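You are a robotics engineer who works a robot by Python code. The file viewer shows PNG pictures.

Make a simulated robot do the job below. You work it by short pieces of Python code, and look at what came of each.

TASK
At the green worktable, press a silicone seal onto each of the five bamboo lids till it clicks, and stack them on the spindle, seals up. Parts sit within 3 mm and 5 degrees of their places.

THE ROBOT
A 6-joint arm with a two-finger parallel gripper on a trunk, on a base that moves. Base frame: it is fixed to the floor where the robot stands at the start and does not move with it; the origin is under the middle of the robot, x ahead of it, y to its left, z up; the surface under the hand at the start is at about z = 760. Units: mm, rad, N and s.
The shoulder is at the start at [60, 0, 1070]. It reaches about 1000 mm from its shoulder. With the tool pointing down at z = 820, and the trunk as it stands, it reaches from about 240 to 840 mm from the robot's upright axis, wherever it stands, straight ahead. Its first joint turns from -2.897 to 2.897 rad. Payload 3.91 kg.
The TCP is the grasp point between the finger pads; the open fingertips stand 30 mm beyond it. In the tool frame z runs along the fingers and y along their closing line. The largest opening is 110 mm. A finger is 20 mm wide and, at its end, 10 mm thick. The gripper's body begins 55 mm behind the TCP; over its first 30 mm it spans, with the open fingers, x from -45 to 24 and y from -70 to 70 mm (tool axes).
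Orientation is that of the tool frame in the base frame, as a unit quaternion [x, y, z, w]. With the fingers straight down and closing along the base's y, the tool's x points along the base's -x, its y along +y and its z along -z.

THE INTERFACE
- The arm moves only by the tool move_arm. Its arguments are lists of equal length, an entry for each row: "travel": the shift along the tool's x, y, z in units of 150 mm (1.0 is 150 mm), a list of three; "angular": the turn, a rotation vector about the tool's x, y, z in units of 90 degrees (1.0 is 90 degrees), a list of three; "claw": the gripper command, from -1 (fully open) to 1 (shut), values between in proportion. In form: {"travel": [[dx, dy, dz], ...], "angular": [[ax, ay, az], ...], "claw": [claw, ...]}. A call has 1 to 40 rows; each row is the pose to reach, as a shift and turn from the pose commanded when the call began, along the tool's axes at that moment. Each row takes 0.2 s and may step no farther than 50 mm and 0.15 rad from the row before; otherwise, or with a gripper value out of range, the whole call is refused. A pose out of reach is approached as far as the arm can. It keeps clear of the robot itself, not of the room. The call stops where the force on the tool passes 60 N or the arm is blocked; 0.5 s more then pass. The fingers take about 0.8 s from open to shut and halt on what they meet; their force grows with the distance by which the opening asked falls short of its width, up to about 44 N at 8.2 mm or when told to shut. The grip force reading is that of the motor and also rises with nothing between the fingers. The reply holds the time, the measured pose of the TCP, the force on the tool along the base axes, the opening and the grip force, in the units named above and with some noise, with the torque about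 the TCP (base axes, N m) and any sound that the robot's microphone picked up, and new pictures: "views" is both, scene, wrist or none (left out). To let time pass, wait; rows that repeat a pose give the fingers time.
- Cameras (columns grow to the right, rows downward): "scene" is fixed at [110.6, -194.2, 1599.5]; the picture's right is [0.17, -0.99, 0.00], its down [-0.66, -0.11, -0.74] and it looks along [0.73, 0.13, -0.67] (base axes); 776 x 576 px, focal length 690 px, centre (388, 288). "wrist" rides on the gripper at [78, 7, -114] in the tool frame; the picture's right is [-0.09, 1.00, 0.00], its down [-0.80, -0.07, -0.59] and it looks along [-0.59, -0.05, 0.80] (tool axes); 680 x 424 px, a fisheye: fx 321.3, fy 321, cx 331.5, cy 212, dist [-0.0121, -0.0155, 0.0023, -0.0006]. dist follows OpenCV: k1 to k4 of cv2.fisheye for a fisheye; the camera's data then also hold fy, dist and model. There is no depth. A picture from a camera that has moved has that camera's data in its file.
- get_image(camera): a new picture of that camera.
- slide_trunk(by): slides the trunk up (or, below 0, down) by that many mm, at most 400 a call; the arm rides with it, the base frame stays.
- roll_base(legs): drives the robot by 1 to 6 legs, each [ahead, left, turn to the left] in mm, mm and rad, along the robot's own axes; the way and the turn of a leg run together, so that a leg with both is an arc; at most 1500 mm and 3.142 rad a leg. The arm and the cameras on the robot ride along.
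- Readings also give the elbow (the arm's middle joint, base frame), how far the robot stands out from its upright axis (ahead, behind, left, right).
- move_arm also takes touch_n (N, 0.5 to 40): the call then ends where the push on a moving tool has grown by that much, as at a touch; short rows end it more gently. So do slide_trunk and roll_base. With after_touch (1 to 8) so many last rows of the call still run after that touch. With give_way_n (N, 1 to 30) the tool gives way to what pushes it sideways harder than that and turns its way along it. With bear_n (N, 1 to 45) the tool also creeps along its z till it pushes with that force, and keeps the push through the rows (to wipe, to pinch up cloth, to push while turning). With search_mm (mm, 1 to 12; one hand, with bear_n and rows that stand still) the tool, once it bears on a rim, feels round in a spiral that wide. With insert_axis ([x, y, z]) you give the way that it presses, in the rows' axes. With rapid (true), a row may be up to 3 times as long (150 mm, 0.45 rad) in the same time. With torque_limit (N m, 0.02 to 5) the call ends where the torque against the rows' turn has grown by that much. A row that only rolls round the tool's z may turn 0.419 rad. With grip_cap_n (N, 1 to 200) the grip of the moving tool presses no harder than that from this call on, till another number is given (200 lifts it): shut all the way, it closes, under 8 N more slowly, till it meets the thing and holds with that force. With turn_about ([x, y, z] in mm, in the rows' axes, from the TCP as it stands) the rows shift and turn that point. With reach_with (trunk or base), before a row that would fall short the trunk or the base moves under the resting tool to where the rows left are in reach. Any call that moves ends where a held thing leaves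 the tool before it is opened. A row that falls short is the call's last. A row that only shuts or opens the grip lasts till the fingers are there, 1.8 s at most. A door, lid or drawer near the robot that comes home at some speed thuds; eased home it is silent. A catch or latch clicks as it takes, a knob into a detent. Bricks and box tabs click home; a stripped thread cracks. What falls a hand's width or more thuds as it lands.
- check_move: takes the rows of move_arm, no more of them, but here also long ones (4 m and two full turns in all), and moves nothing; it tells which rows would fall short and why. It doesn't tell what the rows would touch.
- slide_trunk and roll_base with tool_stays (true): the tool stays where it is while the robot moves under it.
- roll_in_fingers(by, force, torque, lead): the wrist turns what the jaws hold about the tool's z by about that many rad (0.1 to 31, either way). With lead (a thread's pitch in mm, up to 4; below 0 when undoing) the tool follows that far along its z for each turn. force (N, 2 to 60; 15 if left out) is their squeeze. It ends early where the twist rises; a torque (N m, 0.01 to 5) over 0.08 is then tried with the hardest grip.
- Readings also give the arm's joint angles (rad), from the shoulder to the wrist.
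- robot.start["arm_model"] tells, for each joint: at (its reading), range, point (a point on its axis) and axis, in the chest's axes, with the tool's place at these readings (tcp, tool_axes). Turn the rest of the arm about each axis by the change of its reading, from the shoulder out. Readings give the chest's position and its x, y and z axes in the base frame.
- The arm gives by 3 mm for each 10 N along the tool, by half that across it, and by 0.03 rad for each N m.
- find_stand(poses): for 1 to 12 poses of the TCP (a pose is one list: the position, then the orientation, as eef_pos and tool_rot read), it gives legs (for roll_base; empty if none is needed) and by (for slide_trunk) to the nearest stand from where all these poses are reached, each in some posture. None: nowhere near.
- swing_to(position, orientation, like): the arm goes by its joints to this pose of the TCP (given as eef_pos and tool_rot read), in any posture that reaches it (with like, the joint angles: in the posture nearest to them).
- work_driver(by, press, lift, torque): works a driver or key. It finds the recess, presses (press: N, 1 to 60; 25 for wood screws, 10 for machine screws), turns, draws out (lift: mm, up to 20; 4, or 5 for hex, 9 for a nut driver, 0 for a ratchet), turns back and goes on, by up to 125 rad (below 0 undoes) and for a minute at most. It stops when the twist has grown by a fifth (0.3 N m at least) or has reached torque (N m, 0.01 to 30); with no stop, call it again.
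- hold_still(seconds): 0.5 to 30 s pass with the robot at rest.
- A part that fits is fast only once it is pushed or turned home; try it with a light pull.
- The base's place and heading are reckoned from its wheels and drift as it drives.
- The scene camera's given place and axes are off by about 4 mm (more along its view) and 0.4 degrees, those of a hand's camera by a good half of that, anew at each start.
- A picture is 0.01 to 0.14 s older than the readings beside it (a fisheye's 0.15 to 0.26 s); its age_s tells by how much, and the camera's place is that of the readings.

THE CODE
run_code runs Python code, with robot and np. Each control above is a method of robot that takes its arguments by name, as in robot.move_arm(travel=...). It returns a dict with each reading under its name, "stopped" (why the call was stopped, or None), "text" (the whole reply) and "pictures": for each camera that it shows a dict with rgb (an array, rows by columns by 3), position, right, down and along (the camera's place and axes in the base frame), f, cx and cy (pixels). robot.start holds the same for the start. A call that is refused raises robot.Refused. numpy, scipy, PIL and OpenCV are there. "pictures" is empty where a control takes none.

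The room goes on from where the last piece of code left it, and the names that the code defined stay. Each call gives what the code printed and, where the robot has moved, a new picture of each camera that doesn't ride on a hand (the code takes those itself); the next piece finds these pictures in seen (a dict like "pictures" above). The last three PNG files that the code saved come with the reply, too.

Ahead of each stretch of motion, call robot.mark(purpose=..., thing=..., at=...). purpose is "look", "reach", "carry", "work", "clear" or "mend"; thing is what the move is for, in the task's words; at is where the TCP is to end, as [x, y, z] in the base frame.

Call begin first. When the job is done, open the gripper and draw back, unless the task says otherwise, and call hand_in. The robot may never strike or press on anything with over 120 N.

Request:
begin()

```text
The code runs in /workdir/runs/start0.
time: 0.0
eef_pos: [480.2, 197.4, 1004.3]
tool_rot: [0.0, 1.0, 0.0, 0.0]
contact_force: [0.5, 0.7, -0.1]
wrist_torque: [-0.03, -0.01, 0.03]
width: 110.1
gripper_force: 0.0
joint angles: [-0.581, 0.576, 0.0, 1.607, 0.0, 0.958, 0.581]
elbow: [219.3, 105.6, 1461.7]
trunk travel left (down, up): [-485.0, 55.0]
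robot x, y, heading: [-0.1, -1.0, -0.0]
stands out: [529.0, 280.0, 308.0, 280.0]
chest position: [1.7, 1.1, 1068.6]
chest axes: [[1.0, 0.0, -0.0009], [0.0, 1.0, -0.0008], [0.0009, 0.0008, 1.0]]
at 0 s; pictures: scene
```

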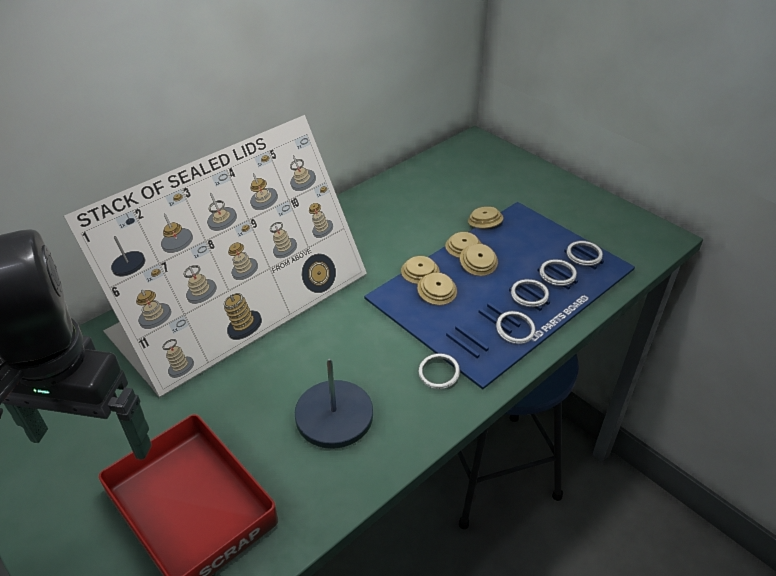

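```python
from PIL import Image
import cv2
print({k:v for k,v in robot.start.items() if k!='pictures'})
s=robot.get_image(camera='scene')
print(s.keys())
p=s['pictures']['scene'] if 'pictures' in s else s
print({k:v for k,v in p.items() if k!='rgb'})
im=Image.fromarray(p['rgb'])
im.crop((50,100,390,410)).resize((1360,1240),Image.LANCZOS).save('a.png')
im.crop((280,180,650,460)).resize((1480,1120),Image.LANCZOS).save('b.png')
w=robot.get_image(camera='wrist')
pw=w['pictures']['wrist']
print({k:v for k,v in pw.items() if k!='rgb'})
Image.fromarray(pw['rgb']).save('w.png')
```

```text
{'stopped': None, 'text': 'time: 0.0\neef_pos: [480.2, 197.4, 1004.3]\ntool_rot: [0.0, 1.0, 0.0, 0.0]\ncontact_force: [0.5, 0.7, -0.1]\nwrist_torque: [-0.03, -0.01, 0.03]\nwidth: 110.1\ngripper_force: 0.0\njoint angles: [-0.581, 0.576, 0.0, 1.607, 0.0, 0.958, 0.581]\nelbow: [219.3, 105.6, 1461.7]\ntrunk travel left (down, up): [-485.0, 55.0]\nrobot x, y, heading: [-0.1, -1.0, -0.0]\nstands out: [529.0, 280.0, 308.0, 280.0]\nchest position: [1.7, 1.1, 1068.6]\nchest axes: [[1.0, 0.0, -0.0009], [0.0, 1.0, -0.0008], [0.0009, 0.0008, 1.0]]', 'time': 0.0, 'eef_pos': [480.2, 197.4, 1004.3], 'tool_rot': [0.0, 1.0, 0.0, 0.0], 'contact_force': [0.5, 0.7, -0.1], 'wrist_torque': [-0.03, -0.01, 0.03], 'width': 110.1, 'gripper_force': 0.0, 'joint angles': [-0.581, 0.576, 0.0, 1.607, 0.0, 0.958, 0.581], 'elbow': [219.3, 105.6, 1461.7], 'trunk travel left (down, up)': [-485.0, 55.0], 'robot x, y, heading': [-0.1, -1.0, -0.0], 'stands out': [529.0, 280.0, 308.0, 280.0], 'chest position': [1.7, 1.1, 1068.6], 'chest axes': [[1.0, 0.0, -0.0009], [0.0, 1.0, -0.0008], [0.0009, 0.0008, 1.0]], 'arm_model': {'at': [-0.5805, 0.57648, 0.0, 1.60692, 0.0, 0.95836, 0.5805], 'range': [[-2.86234, 2.86234], [-1.46608, 2.05949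], [0.0, 0.0], [0.03491, 2.6529], [-2.86234, 2.86234], [-2.00713, 2.00713], [-3.00197, 3.00197]], 'point': [[59.2, -0.7, -179.8], [59.1, -0.8, 0.2], [117.8, 37.6, 108.4], [219.7, 104.4, 388.2], [274.5, 140.4, 281.1], [477.8, 196.0, 140.6], [477.9, 196.0, 70.6]], 'axis': [[0.0009, 0.0008, -1.0], [-0.5485, 0.8362, 0.0002], [0.0, 0.0, 0.0], [-0.5485, 0.8362, 0.0002], [0.6847, 0.4492, -0.574], [-0.5485, 0.8362, 0.0001], [0.0009, 0.0008, -1.0]], 'slides': [False, False, False, False, False, False, False], 'tcp': [478.0, 196.1, -64.4], 'tool_axes': [[-1.0, -0.0001, -0.0009], [-0.0001, 1.0, 0.0008], [0.0009, 0.0008, -1.0]]}}
dict_keys(['stopped', 'text', 'taken', 'pictures'])
{'position': array([ 110.6, -194.2, 1599.5]), 'right': array([ 0.1702, -0.9854,  0.    ]), 'down': array([-0.6634, -0.1146, -0.7394]), 'along': array([ 0.7286,  0.1259, -0.6733]), 'f': 690.4, 'cx': 388.0, 'cy': 288.0, 'age_s': 0.053}
{'position': array([ 403. ,  204.8, 1116.6]), 'right': array([ 0.0884,  0.9961, -0.0026]), 'down': array([ 0.8025, -0.0697,  0.5926]), 'along': array([ 0.5901, -0.0544, -0.8055]), 'f': 321.3, 'cx': 331.5, 'cy': 212.0, 'fy': 321.0, 'dist': array([-0.0121, -0.0155,  0.0023, -0.0006]), 'model': 'fisheye', 'age_s': 0.228}
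at 0 s; pictures: a.png, b.png, w.png
```

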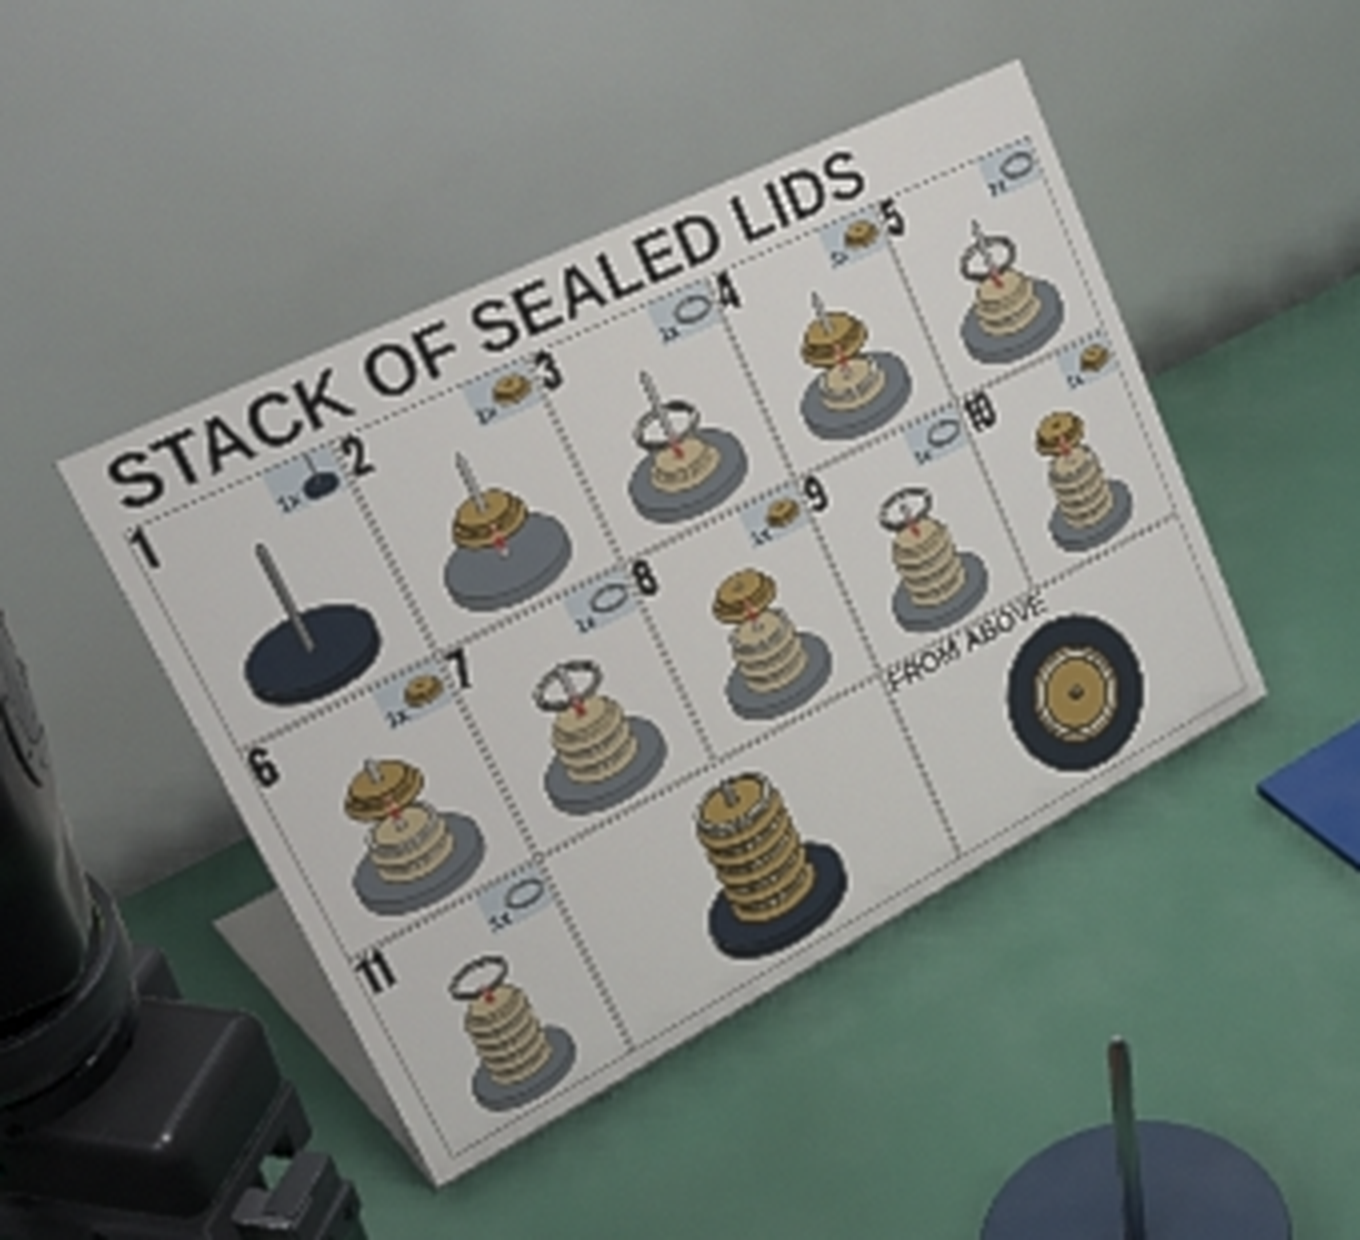

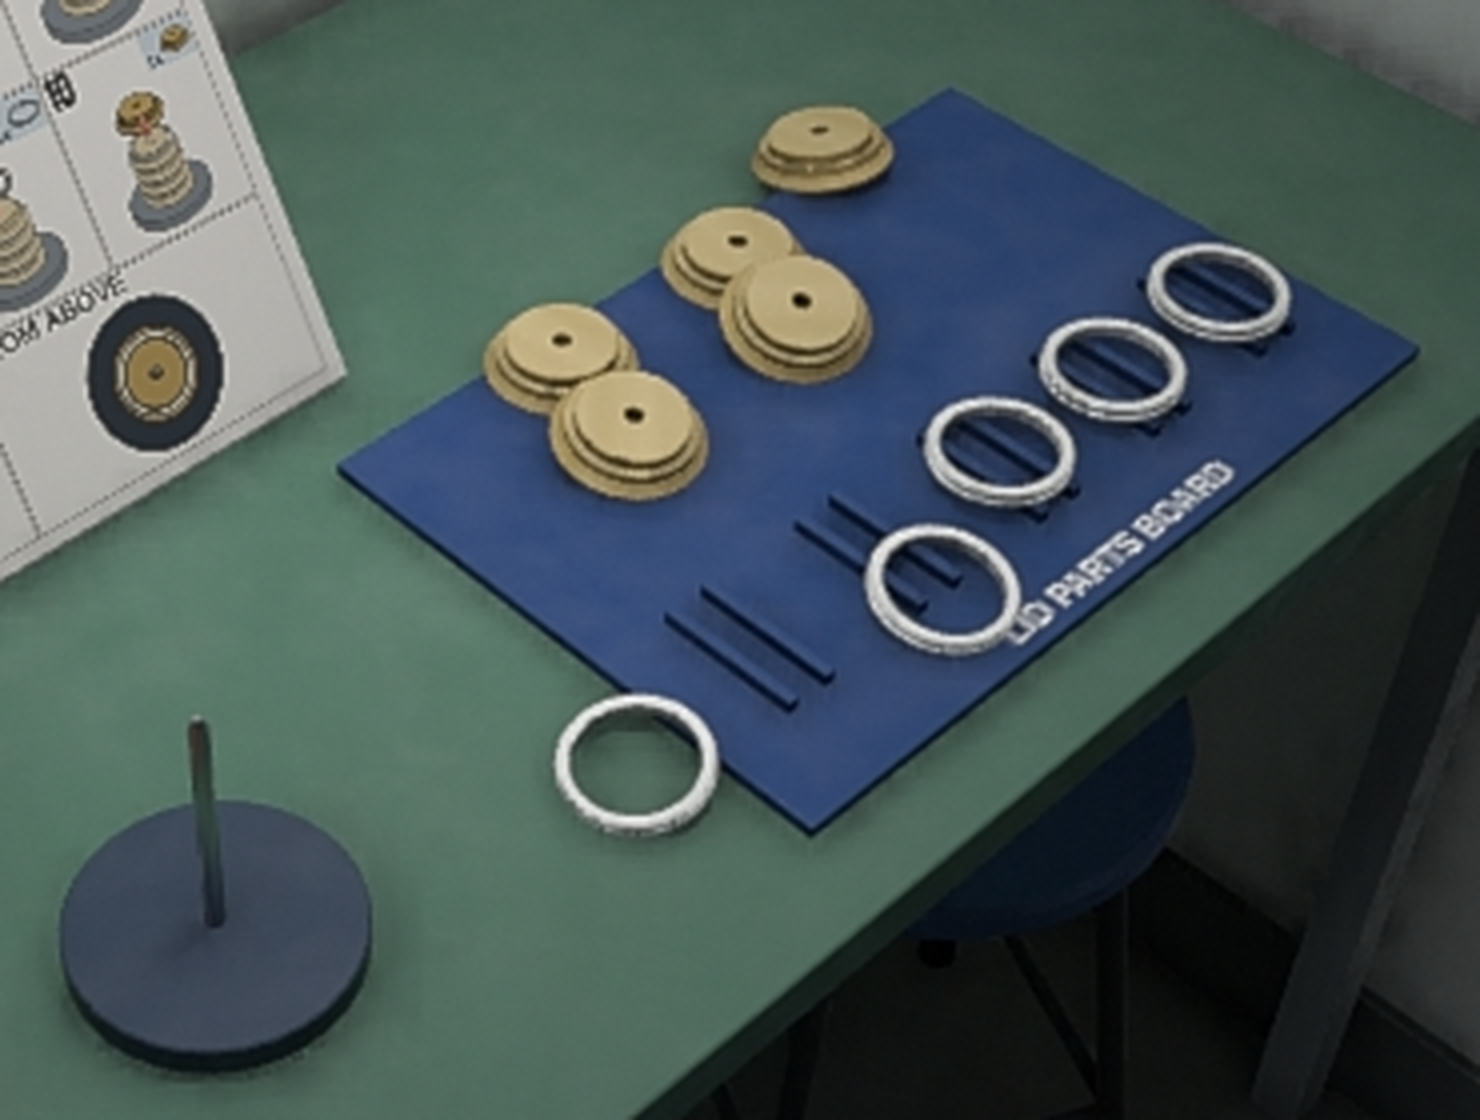

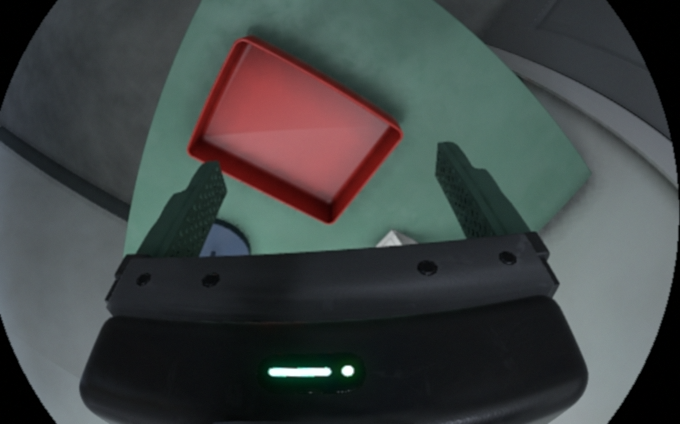

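```python
from scipy.spatial.transform import Rotation as Rot
from scipy.optimize import least_squares
def ray(p,u,v):
    if p.get('model')=='fisheye':
        K=np.array([[p['f'],0,p['cx']],[0,p['fy'],p['cy']],[0,0,1.]])
        x,y=cv2.fisheye.undistortPoints(np.array([[[u,v]]],float),K,np.array(p['dist'],float))[0,0]
    else:
        x=(u-p['cx'])/p['f'];y=(v-p['cy'])/p['f']
    d=x*np.array(p['right'])+y*np.array(p['down'])+np.array(p['along'])
    return d/np.linalg.norm(d)
def hit(p,u,v,z):
    d=ray(p,u,v);o=np.array(p['position'])
    return o+d*(z-o[2])/d[2]
def proj(p,P):
    P=np.atleast_2d(P)-np.array(p['position'])
    c=np.stack([P@p['right'],P@p['down'],P@p['along']],1)
    if p.get('model')=='fisheye':
        r=np.hypot(c[:,0],c[:,1]);th=np.arctan2(r,c[:,2]);k=p['dist']
        td=th*(1+k[0]*th**2+k[1]*th**4+k[2]*th**6+k[3]*th**8)
        return np.stack([p['cx']+p['f']*td*c[:,0]/np.maximum(r,1e-9),p['cy']+p['fy']*td*c[:,1]/np.maximum(r,1e-9)],1)
    return np.stack([p['cx']+p['f']*c[:,0]/c[:,2],p['cy']+p['f']*c[:,1]/c[:,2]],1)
def avg(cam,n=8):
    ps=[robot.get_image(camera=cam)['pictures'][cam] for i in range(n)]
    q=dict(ps[-1]);q['rgb']=np.mean([x['rgb'].astype(float) for x in ps],0)
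    for k in ('position','right','down','along'): q[k]=np.mean([x[k] for x in ps],0)
    return q
def crop(p,box,sc,name,pts=None,gam=1):
    a=np.clip(p['rgb'],0,255)
    a=(255*(a/255.)**gam).astype(np.uint8)
    im=np.array(Image.fromarray(a).crop(box).resize(((box[2]-box[0])*sc,(box[3]-box[1])*sc),Image.BICUBIC))
    if pts is not None:
        cols=[(255,0,0),(0,255,0),(0,255,255),(255,0,255),(255,255,0),(0,0,255)]
        for i,pp in enumerate(pts):
            for u,v in pp:
                cv2.circle(im,(int(round((u+.5-box[0])*sc)),int(round((v+.5-box[1])*sc))),1,cols[i%6],-1)
    if name: Image.fromarray(im).save(name)
    return im
S0=avg('scene',12)
b=lambda x,y:(280+x/4-.5,180+y/4-.5)
for n,(x,y),z in [('spbase',(215,922),772),('spL',(60,925),772),('spR',(372,920),772),('lidA',(633,414),785),('lidB',(562,340),780),('lidC',(801,300),785),('lidD',(738,241),780),('lidE',(820,130),780),
  ('s1',(637,762),767),('s1L',(555,762),767),('s1R',(720,762),767),('s2',(942,586),770),('s3',(1000,448),775),('s4',(1113,366),775),('s5',(1220,290),775),
  ('b1',(338,468),764),('b2',(810,828),764),('b3',(1418,348),764),('b4',(952,88),764),('lidBL',(483,360),768),('lidBR',(640,355),768),('tableedge',(635,1118),760),('tableedge',(1480,415),760),('sign',(345,375),760)]:
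    print(n,hit(S0,*b(x,y),z).round(1))
print('sign',hit(S0,160,396,760),hit(S0,104,330,760),'table corner',hit(S0,702,240,760),hit(S0,475,126,760))
crop(S0,(390,195,520,315),10,'a.png');crop(S0,(405,230,615,400),7,'b.png');crop(S0,(280,345,390,455),10,'c.png')
```

```text
spbase [726.  -5. 772.]
spL [714.8  51.5 772. ]
spR [736.9 -62.5 772. ]
lidA [1019.9 -126.3  785. ]
lidB [1070.4  -87.8  780. ]
lidC [1111.6 -193.6  785. ]
lidD [1156.9 -160.7  780. ]
lidE [1253.4 -193.1  780. ]
s1 [ 835.  -150.6  767. ]
s1L [ 829.5 -118.6  767. ]
s1R [ 840.6 -183.   767. ]
s2 [ 951.  -265.9  770. ]
s3 [1036.3 -287.5  775. ]
s4 [1100.8 -337.1  775. ]
s5 [1164.9 -387.2  775. ]
b1 [9.854e+02 2.000e-01 7.640e+02]
b2 [ 815.6 -220.6  764. ]
b3 [1151.2 -479.   764. ]
b4 [1324.5 -258.3  764. ]
lidBL [1064.1  -52.3  768. ]
lidBR [1080.  -123.2  768. ]
tableedge [ 675.9 -168.9  760. ]
tableedge [1112.7 -503.9  760. ]
sign [1052.    10.2  760. ]
sign [715.63728956 266.95463478 760.        ] [833.16399155 418.55703011 760.        ] table corner [1260.90060403 -618.47814272  760.        ] [1631.89209654 -146.13406704  760.        ]
at 0 s; pictures: a.png, b.png, c.png
```

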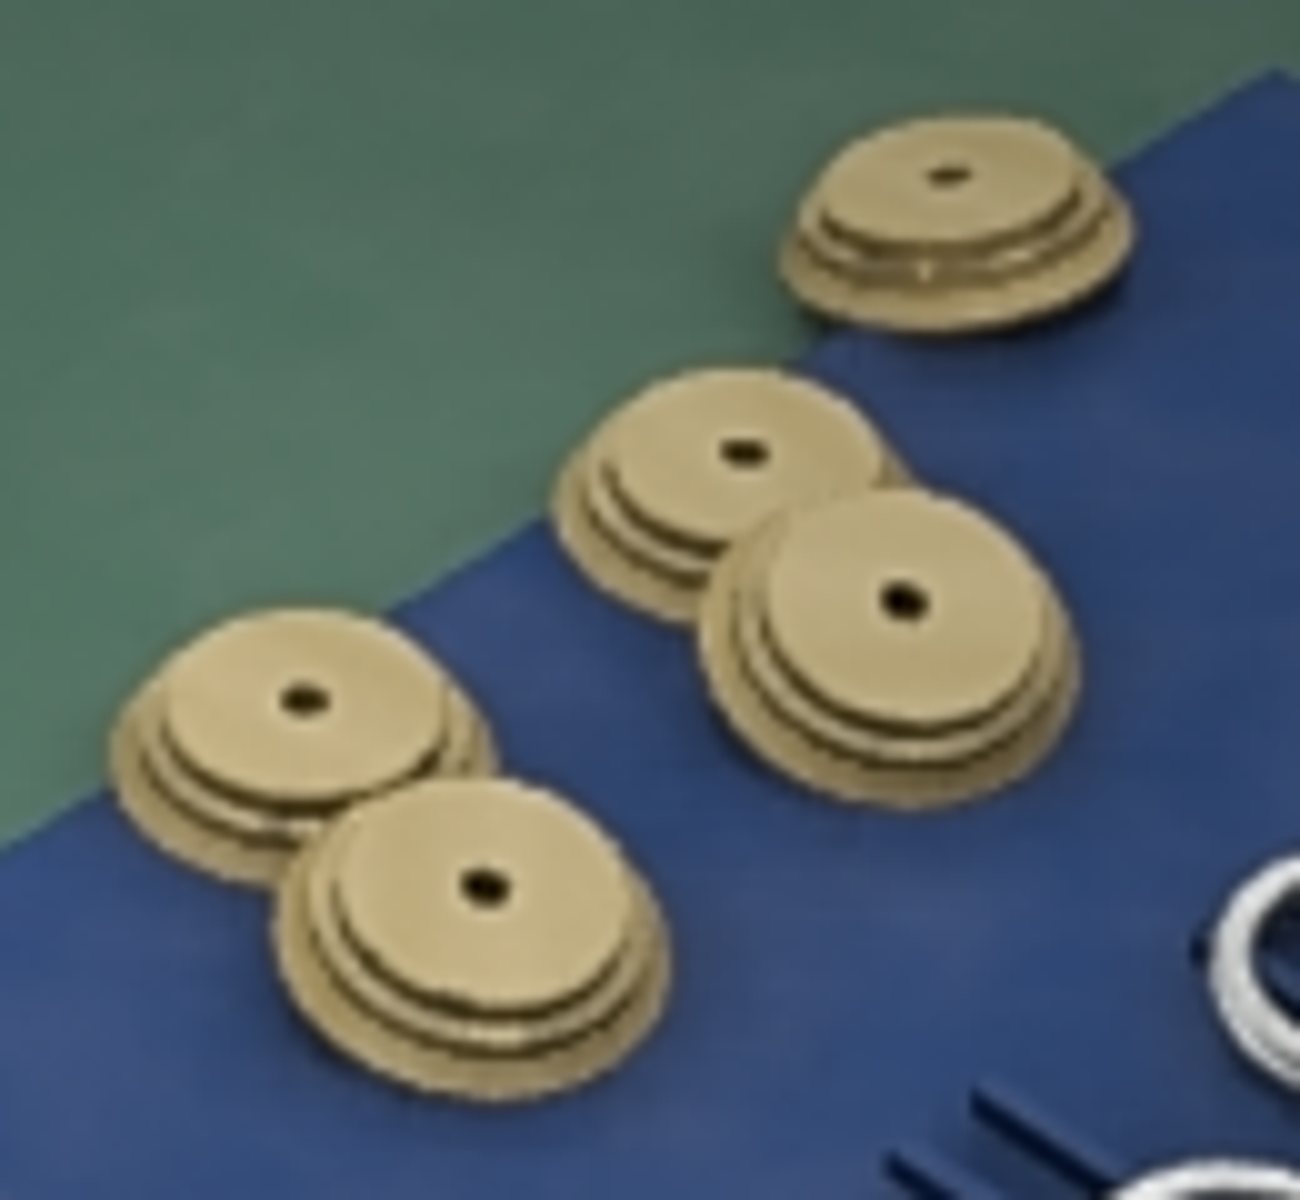

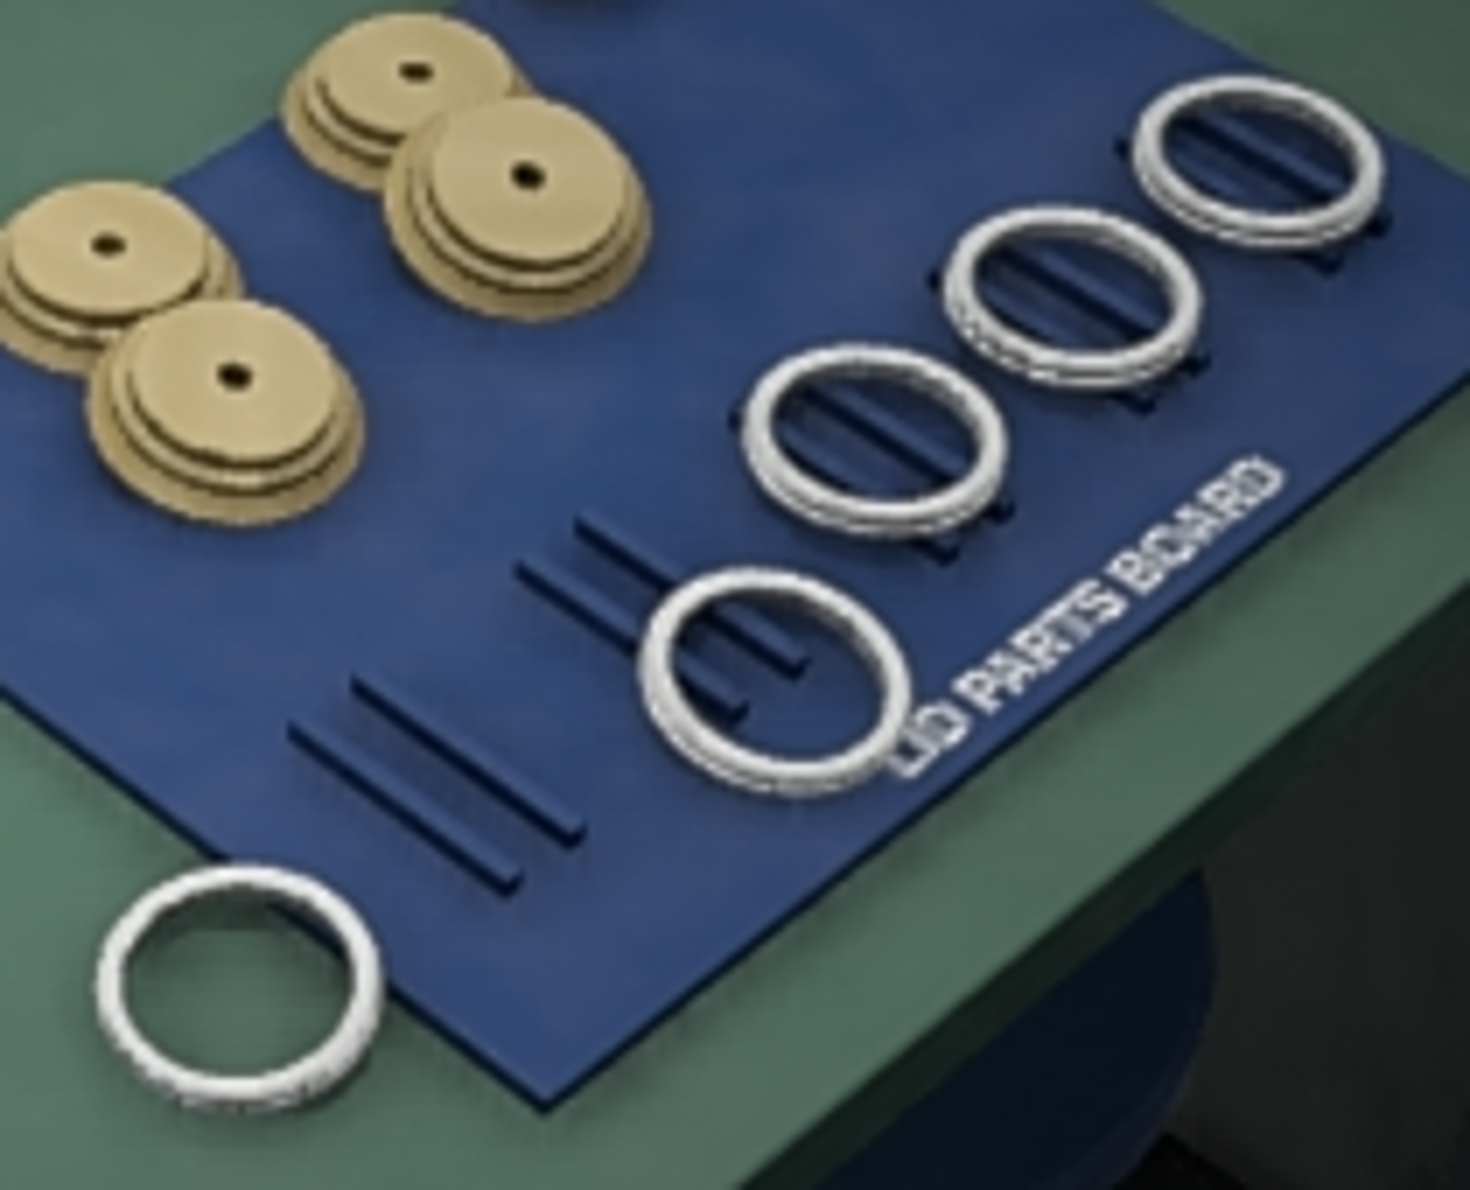

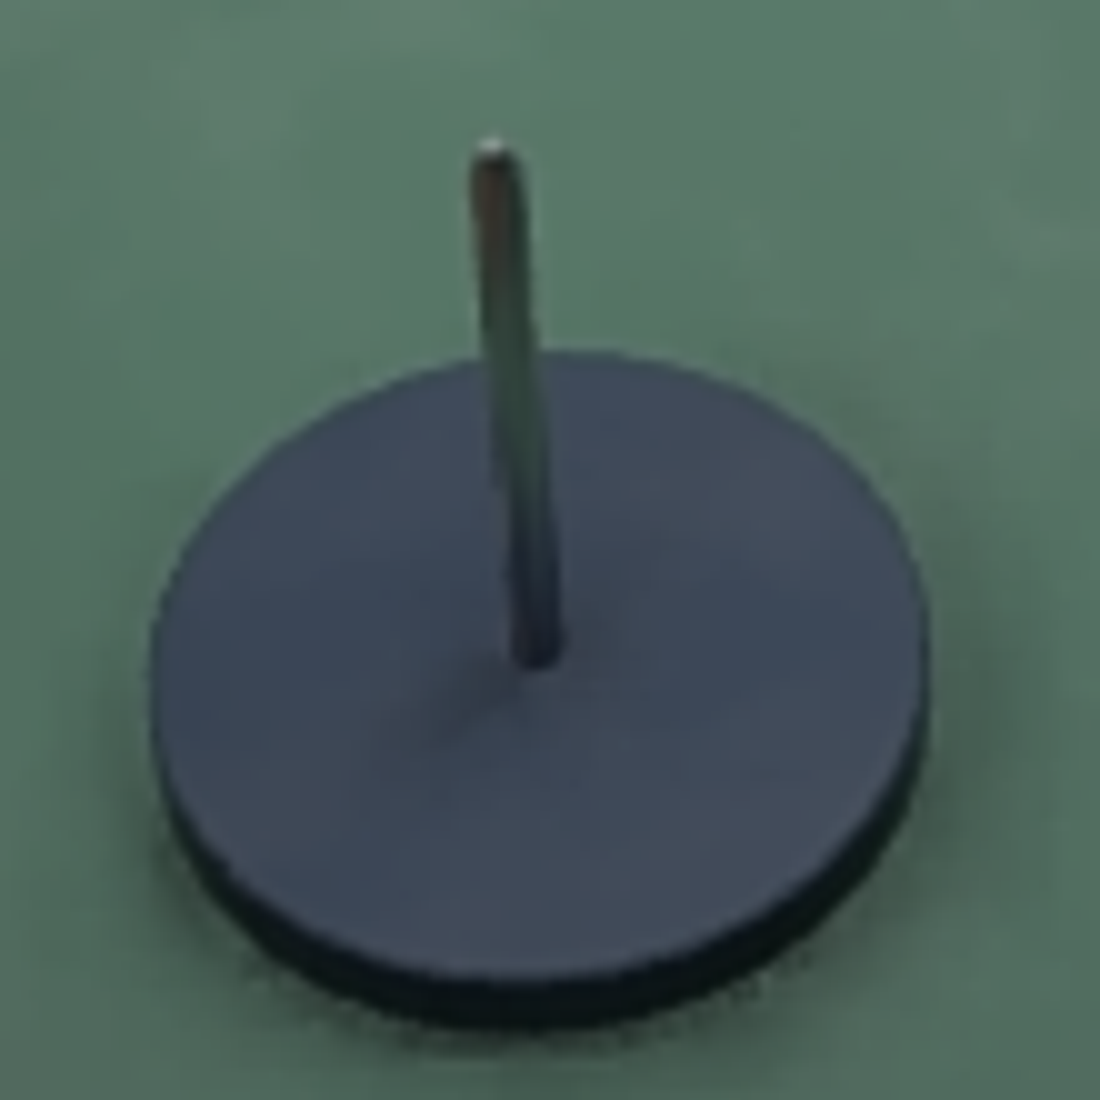

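```python
U=np.array([np.cos(np.radians(-37.5)),np.sin(np.radians(-37.5)),0]);N=np.array([-U[1],U[0],0])
def un(P): return np.array([P@U,P@N,P[2]]).round(0)
for n,px,z in [('leg1',(464,527),0),('leg2',(558,499),0),('leg3',(478,462),0),('tleg',(603,457),0),('wall',(776,560),0),('wall',(620,460),0),('seat',(578,375),450),('seat',(560,402),450),('seat',(530,413),450)]:
    print(n,un(hit(S0,*px,z)))
crop(S0,(420,300,776,576),4,'a.png',gam=.45)
W0=avg('wrist',4)
crop(W0,(0,0,680,424),2,'b.png',gam=.7)
for px in [(200,0),(150,130),(128,230),(590,175),(440,5)]:
    print(px,un(hit(W0,*px,760)))
for px in [(195,416),(100,476),(277,507)]: print('tray',un(hit(S0,*px,800)))
for px in [(65,215),(304,115)]: print('signtop',[un(hit(S0,*px,z)) for z in (950,1000,1050)])
print(un(hit(S0,160,396,760)),un(hit(S0,366,273,760)))
```

```text
leg1 [936. 425.   0.]
leg2 [1171.  314.    0.]
leg3 [1103.  528.    0.]
tleg [1364.  309.    0.]
wall [1424. -141.   -0.]
wall [1390.  272.   -0.]
seat [1175.  355.  450.]
seat [1086.  336.  450.]
seat [1018.  361.  450.]
(200, 0) [251. 272. 760.]
(150, 130) [432. 274. 760.]
(128, 230) [635. 276. 760.]
(590, 175) [125. 865. 760.]
(440, 5) [120. 498. 760.]
tray [414. 546. 800.]
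tray [270. 545. 800.]
tray [416. 350. 800.]
signtop [array([431., 910., 950.]), array([ 413.,  833., 1000.]), array([ 396.,  756., 1050.])]
signtop [array([907., 911., 950.]), array([ 853.,  834., 1000.]), array([ 799.,  758., 1050.])]
[405. 647. 760.] [829. 649. 760.]
at 0 s; pictures: a.png, b.png
```

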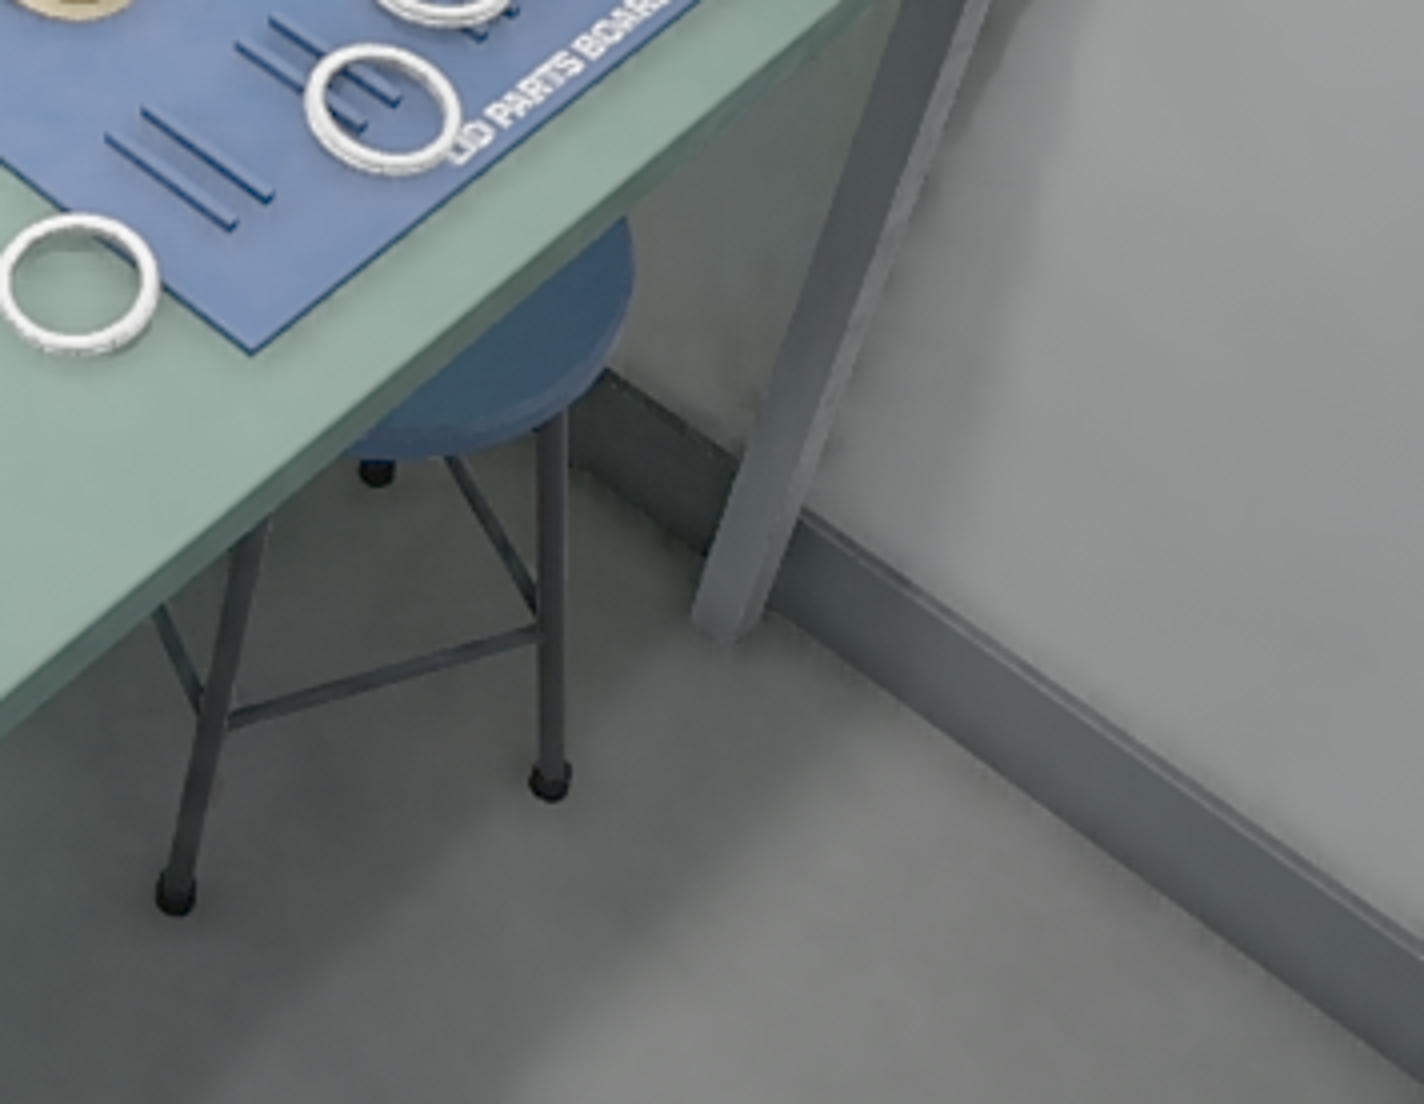

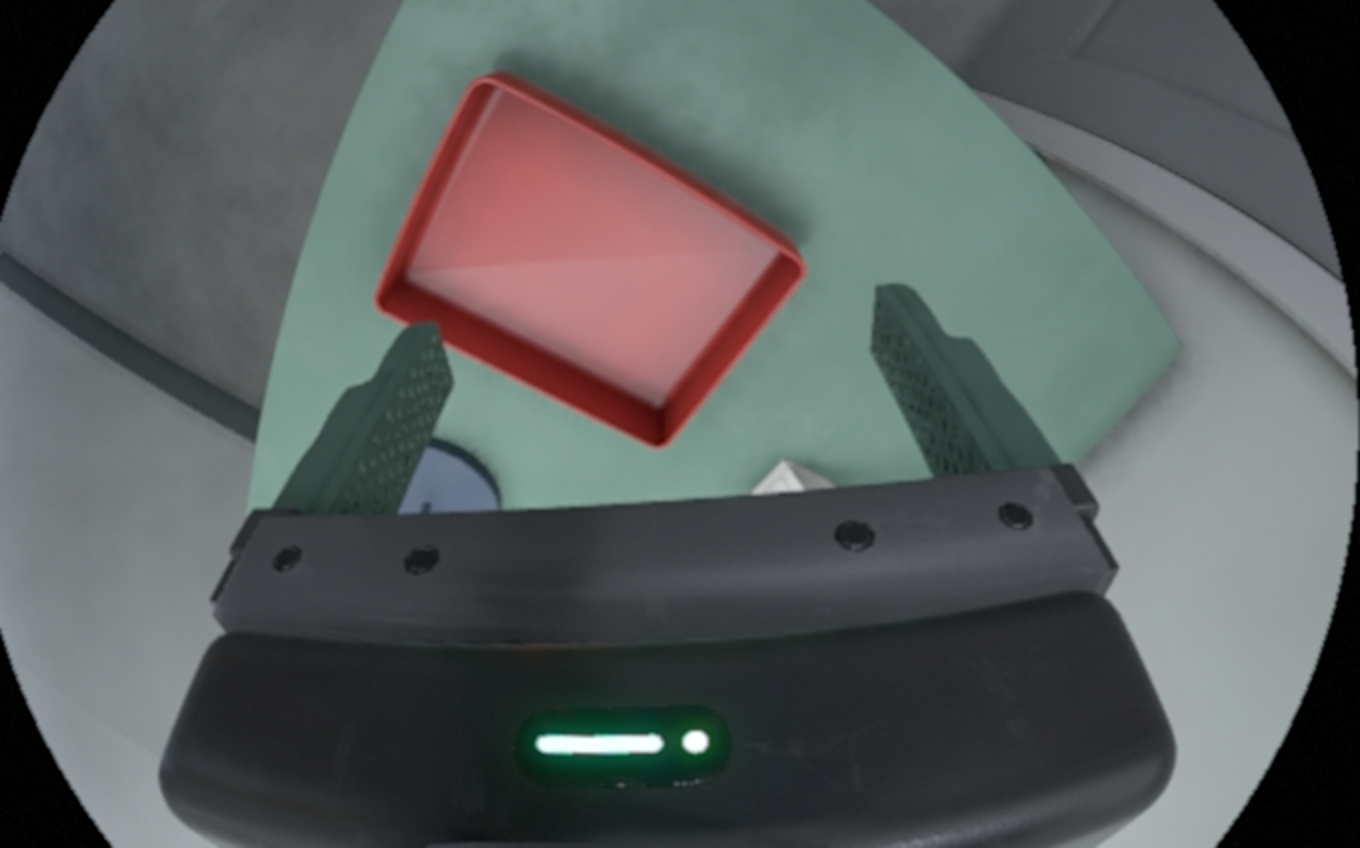

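```python
def circ(c,r,nrm=(0,0,1),n=72,ang=None):
    nrm=np.array(nrm,float);nrm/=np.linalg.norm(nrm)
    a=np.cross([0,1,0],nrm);a/=np.linalg.norm(a);bb=np.cross(nrm,a)
    t=np.linspace(0,2*np.pi,n,endpoint=False) if ang is None else np.array(ang)
    return np.array(c)+r*(np.outer(np.cos(t),a)+np.outer(np.sin(t),bb))
c=lambda x,y:(280+x/10-.5,345+y/10-.5)
pts=np.array([hit(S0,*c(*q),772) for q in [(150,680),(570,350),(926,640),(520,982),(250,470),(830,450),(260,890),(800,890)]])
f=least_squares(lambda x:np.hypot(pts[:,0]-x[0],pts[:,1]-x[1])-x[2],[726,-5,58]);print(f.x,f.fun)
for z in range(860,890,4): print(z,hit(S0,*c(492,140),z))
for z in range(756,766,2): print(z,np.linalg.norm(hit(S0,*c(540,1032),z)[:2]-f.x[:2]))
def Rdown(yaw):
    return Rot.from_euler('z',yaw,degrees=True)*Rot.from_quat([0,1,0,0])
q=list(Rdown(52.5).as_quat())
r=robot.find_stand(poses=[[726,-5,810]+q,[726,-5,930]+q,[1253,-193,800]+q,[1165,-387,800]+q,[951,-266,800]+q]);print(r)
```

```text
[726.37826392  -5.3484958   57.91744937] [-0.01156846  0.71183694 -0.38032348  0.52838868  0.10016689 -0.66437413
 -0.82385312  0.53972668]
860 [748.80895634   2.16539774 860.        ]
864 [745.35684569   1.10324549 864.        ]
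868 [7.41904735e+02 4.10932371e-02 8.68000000e+02]
872 [738.45262439  -1.02105902 872.        ]
876 [735.00051374  -2.08321127 876.        ]
880 [731.54840309  -3.14536352 880.        ]
884 [728.09629244  -4.20751577 884.        ]
888 [724.64418179  -5.26966803 888.        ]
756 55.893617559057724
758 57.28302693847117
760 58.6727092507989
762 60.06264555132178
764 61.45281860597127
{'stopped': None, 'text': 'legs: [[600.0, -300.0, 0.0]]\nby: 0.0', 'legs': [[600.0, -300.0, 0.0]], 'by': 0.0, 'pictures': {}}
at 0 s; pictures: scene
```

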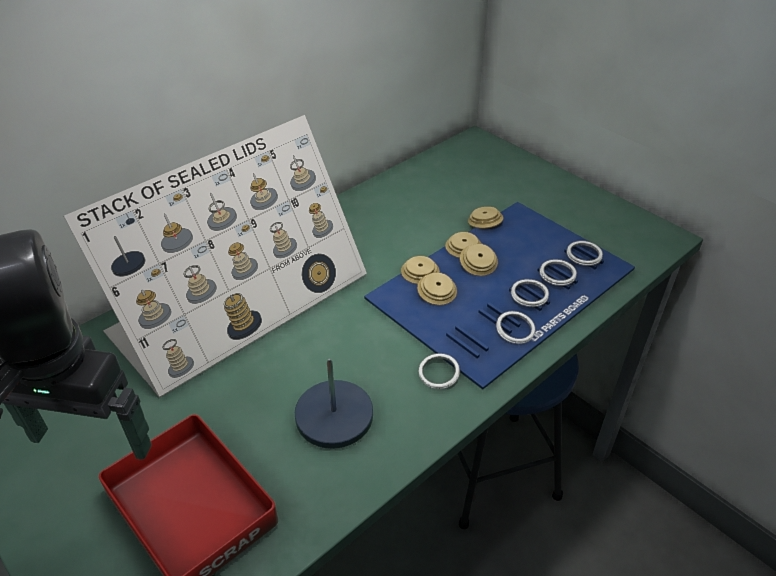

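```python
th=np.radians(52.5)
D=(860*U-115*N)[:2]
V=np.array([[np.sin(th),-(1-np.cos(th))],[1-np.cos(th),np.sin(th)]])/th
leg=np.linalg.solve(V,D);print(D,leg)
endt=np.r_[D,0]+Rot.from_euler('z',th).apply([480,197,1004])
robot.mark(purpose='reach',thing='bamboo lids',at=[float(x) for x in endt])
r=robot.roll_base(legs=[[float(leg[0]),float(leg[1]),float(th)]])
print(r['text'])
print({k:v for k,v in r['pictures']['scene'].items() if k!='rgb'})
```

```text
[ 612.27630831 -614.77046308] [ 287.16915443 -851.65647304]
time: 4.9
eef_pos: [764.4, -140.7, 1003.3]
tool_rot: [-0.421, 0.907, -0.002, -0.001]
contact_force: [-0.5, -0.6, -0.3]
wrist_torque: [0.0, -0.02, -0.03]
width: 110.1
gripper_force: 0.0
joint angles: [-0.579, 0.578, 0.0, 1.606, 0.0, 0.96, 0.579]
elbow: [669.2, -395.6, 1458.7]
trunk travel left (down, up): [-485.0, 55.0]
robot x, y, heading: [608.6, -638.7, 0.873]
stands out: [530.0, 280.0, 309.0, 280.0]
chest position: [606.7, -633.8, 1069.8]
chest axes: [[0.6437, 0.7653, -0.0008], [-0.7653, 0.6437, -0.001], [-0.0002, 0.0013, 1.0]]
cut short: leg 1
{'position': array([ 110.6, -194.2, 1599.5]), 'right': array([ 0.1702, -0.9854,  0.    ]), 'down': array([-0.6634, -0.1146, -0.7394]), 'along': array([ 0.7286,  0.1259, -0.6733]), 'f': 690.4, 'cx': 388.0, 'cy': 288.0, 'age_s': 0.047}
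at 5 s; pictures: scene
```

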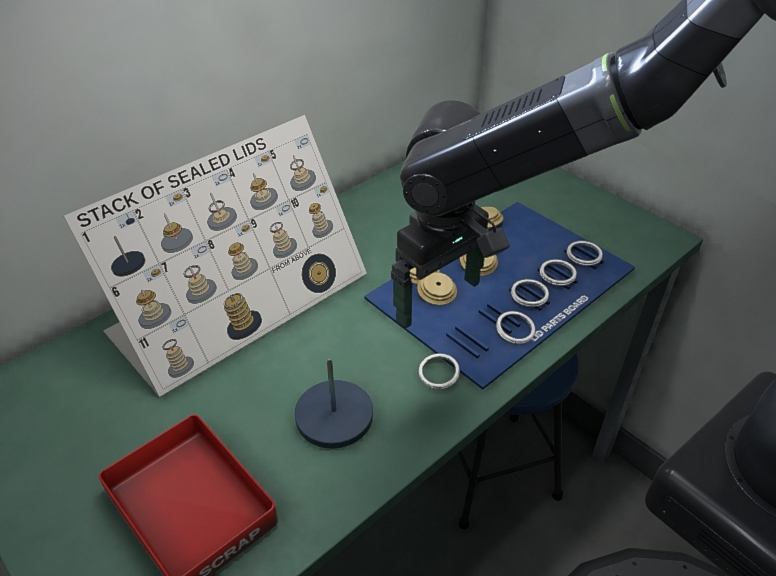

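```python
print(r['stopped'],[k for k in r])
last=r
W1=avg('wrist',6)
crop(W1,(0,0,680,424),2,'a.png',gam=.8)
print({k:v for k,v in W1.items() if k!='rgb'})
print(robot.get_image(camera='wrist')['text'])
print(un(np.array([608.6,-638.7,0])))
```

```text
None ['stopped', 'text', 'time', 'eef_pos', 'tool_rot', 'contact_force', 'wrist_torque', 'width', 'gripper_force', 'joint angles', 'elbow', 'trunk travel left (down, up)', 'robot x, y, heading', 'stands out', 'chest position', 'chest axes', 'cut short', 'pictures']
{'position': array([ 709.6, -195.5, 1118.4]), 'right': array([-0.7052,  0.709 , -0.001 ]), 'down': array([0.5707, 0.5684, 0.5926]), 'along': array([ 0.4208,  0.4174, -0.8055]), 'f': 321.3, 'cx': 331.5, 'cy': 212.0, 'fy': 321.0, 'dist': array([-0.0121, -0.0155,  0.0023, -0.0006]), 'model': 'fisheye', 'age_s': 0.255}
taken
[ 872. -136.    0.]
at 5 s; pictures: a.png
```

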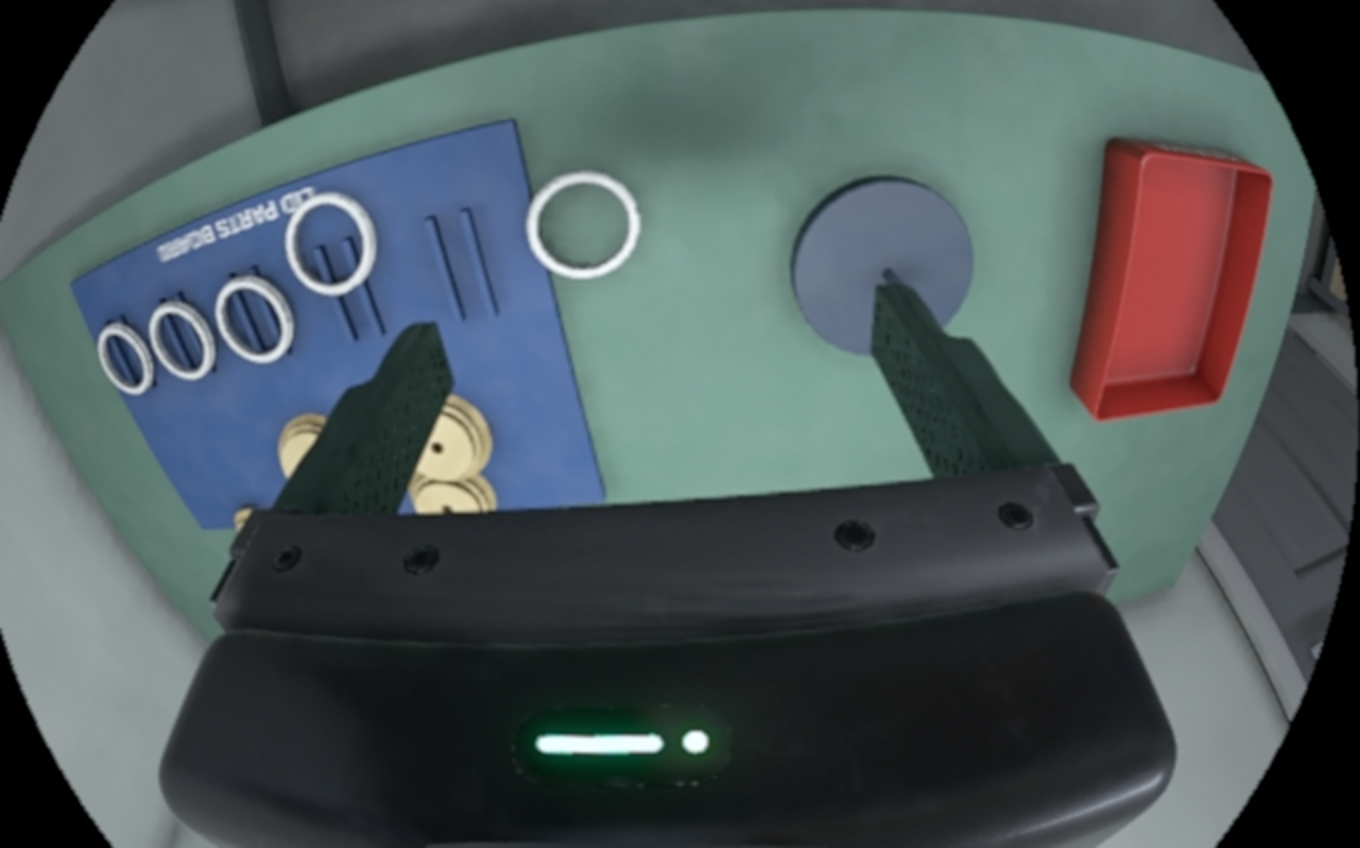

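```python
w=lambda x,y:(x/2-.5,y/2-.5)
pairs=[('b2',(515,120),(810,828),764),('b3',(71,284),(1418,348),764),('s1',(584,224),(637,762),768),('s2',(331,244),(942,586),772),('s3',(254,319),(1000,448),775),('s4',(182,340),(1113,366),775),('s5',(125,358),(1220,290),775),('A',(437,448),(633,414),790),('sp',(888,272),(215,922),772)]
for n,a,bb,z in pairs:
    A=hit(W1,*w(*a),z);B=hit(S0,*b(*bb),z);print(n,A.round(1),(A-B).round(1))
crop(W1,(20,50,340,280),5,'a.png',gam=.9)
S1=avg('scene',8)
crop(S1,(370,180,530,340),8,'b.png',gam=.6)
def pose(r): return np.array(r['eef_pos']),Rot.from_quat(r['tool_rot'])
P0,R0=pose(last)
def rel(P,R,P0,R0):
    return (R0.inv().apply(np.array(P)-P0)/150).tolist(),((R0.inv()*R).as_rotvec()/(np.pi/2)).tolist()
for P,R in [([1253,-193,805],Rot.from_rotvec(-U*np.radians(14))*Rdown(50)),([1263,-180,900],Rot.from_rotvec(-U*np.radians(14))*Rdown(50))]:
    t,a=rel(P,R,P0,R0)
    print(robot.check_move(travel=[t],angular=[a],claw=[-1])['text'])
```

```text
b2 [ 805.1 -216.2  764. ] [-10.5   4.4   0. ]
b3 [1144.  -472.5  764. ] [-7.2  6.5  0. ]
s1 [ 824.  -146.3  768. ] [-10.1   4.3   0. ]
s2 [ 937.3 -260.2  772. ] [-11.7   5.5   0. ]
s3 [1024.1 -281.9  775. ] [-12.1   5.6   0. ]
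s4 [1088.9 -331.1  775. ] [-11.9   6.    0. ]
s5 [1154.1 -381.1  775. ] [-10.7   6.1   0. ]
A [1004.4 -121.4  790. ] [-9.9  5.3  0. ]
sp [714.4  -1.2 772. ] [-11.6   3.8   0. ]
every row is in reach
every row is in reach
at 5 s; pictures: scene, a.png, b.png
```

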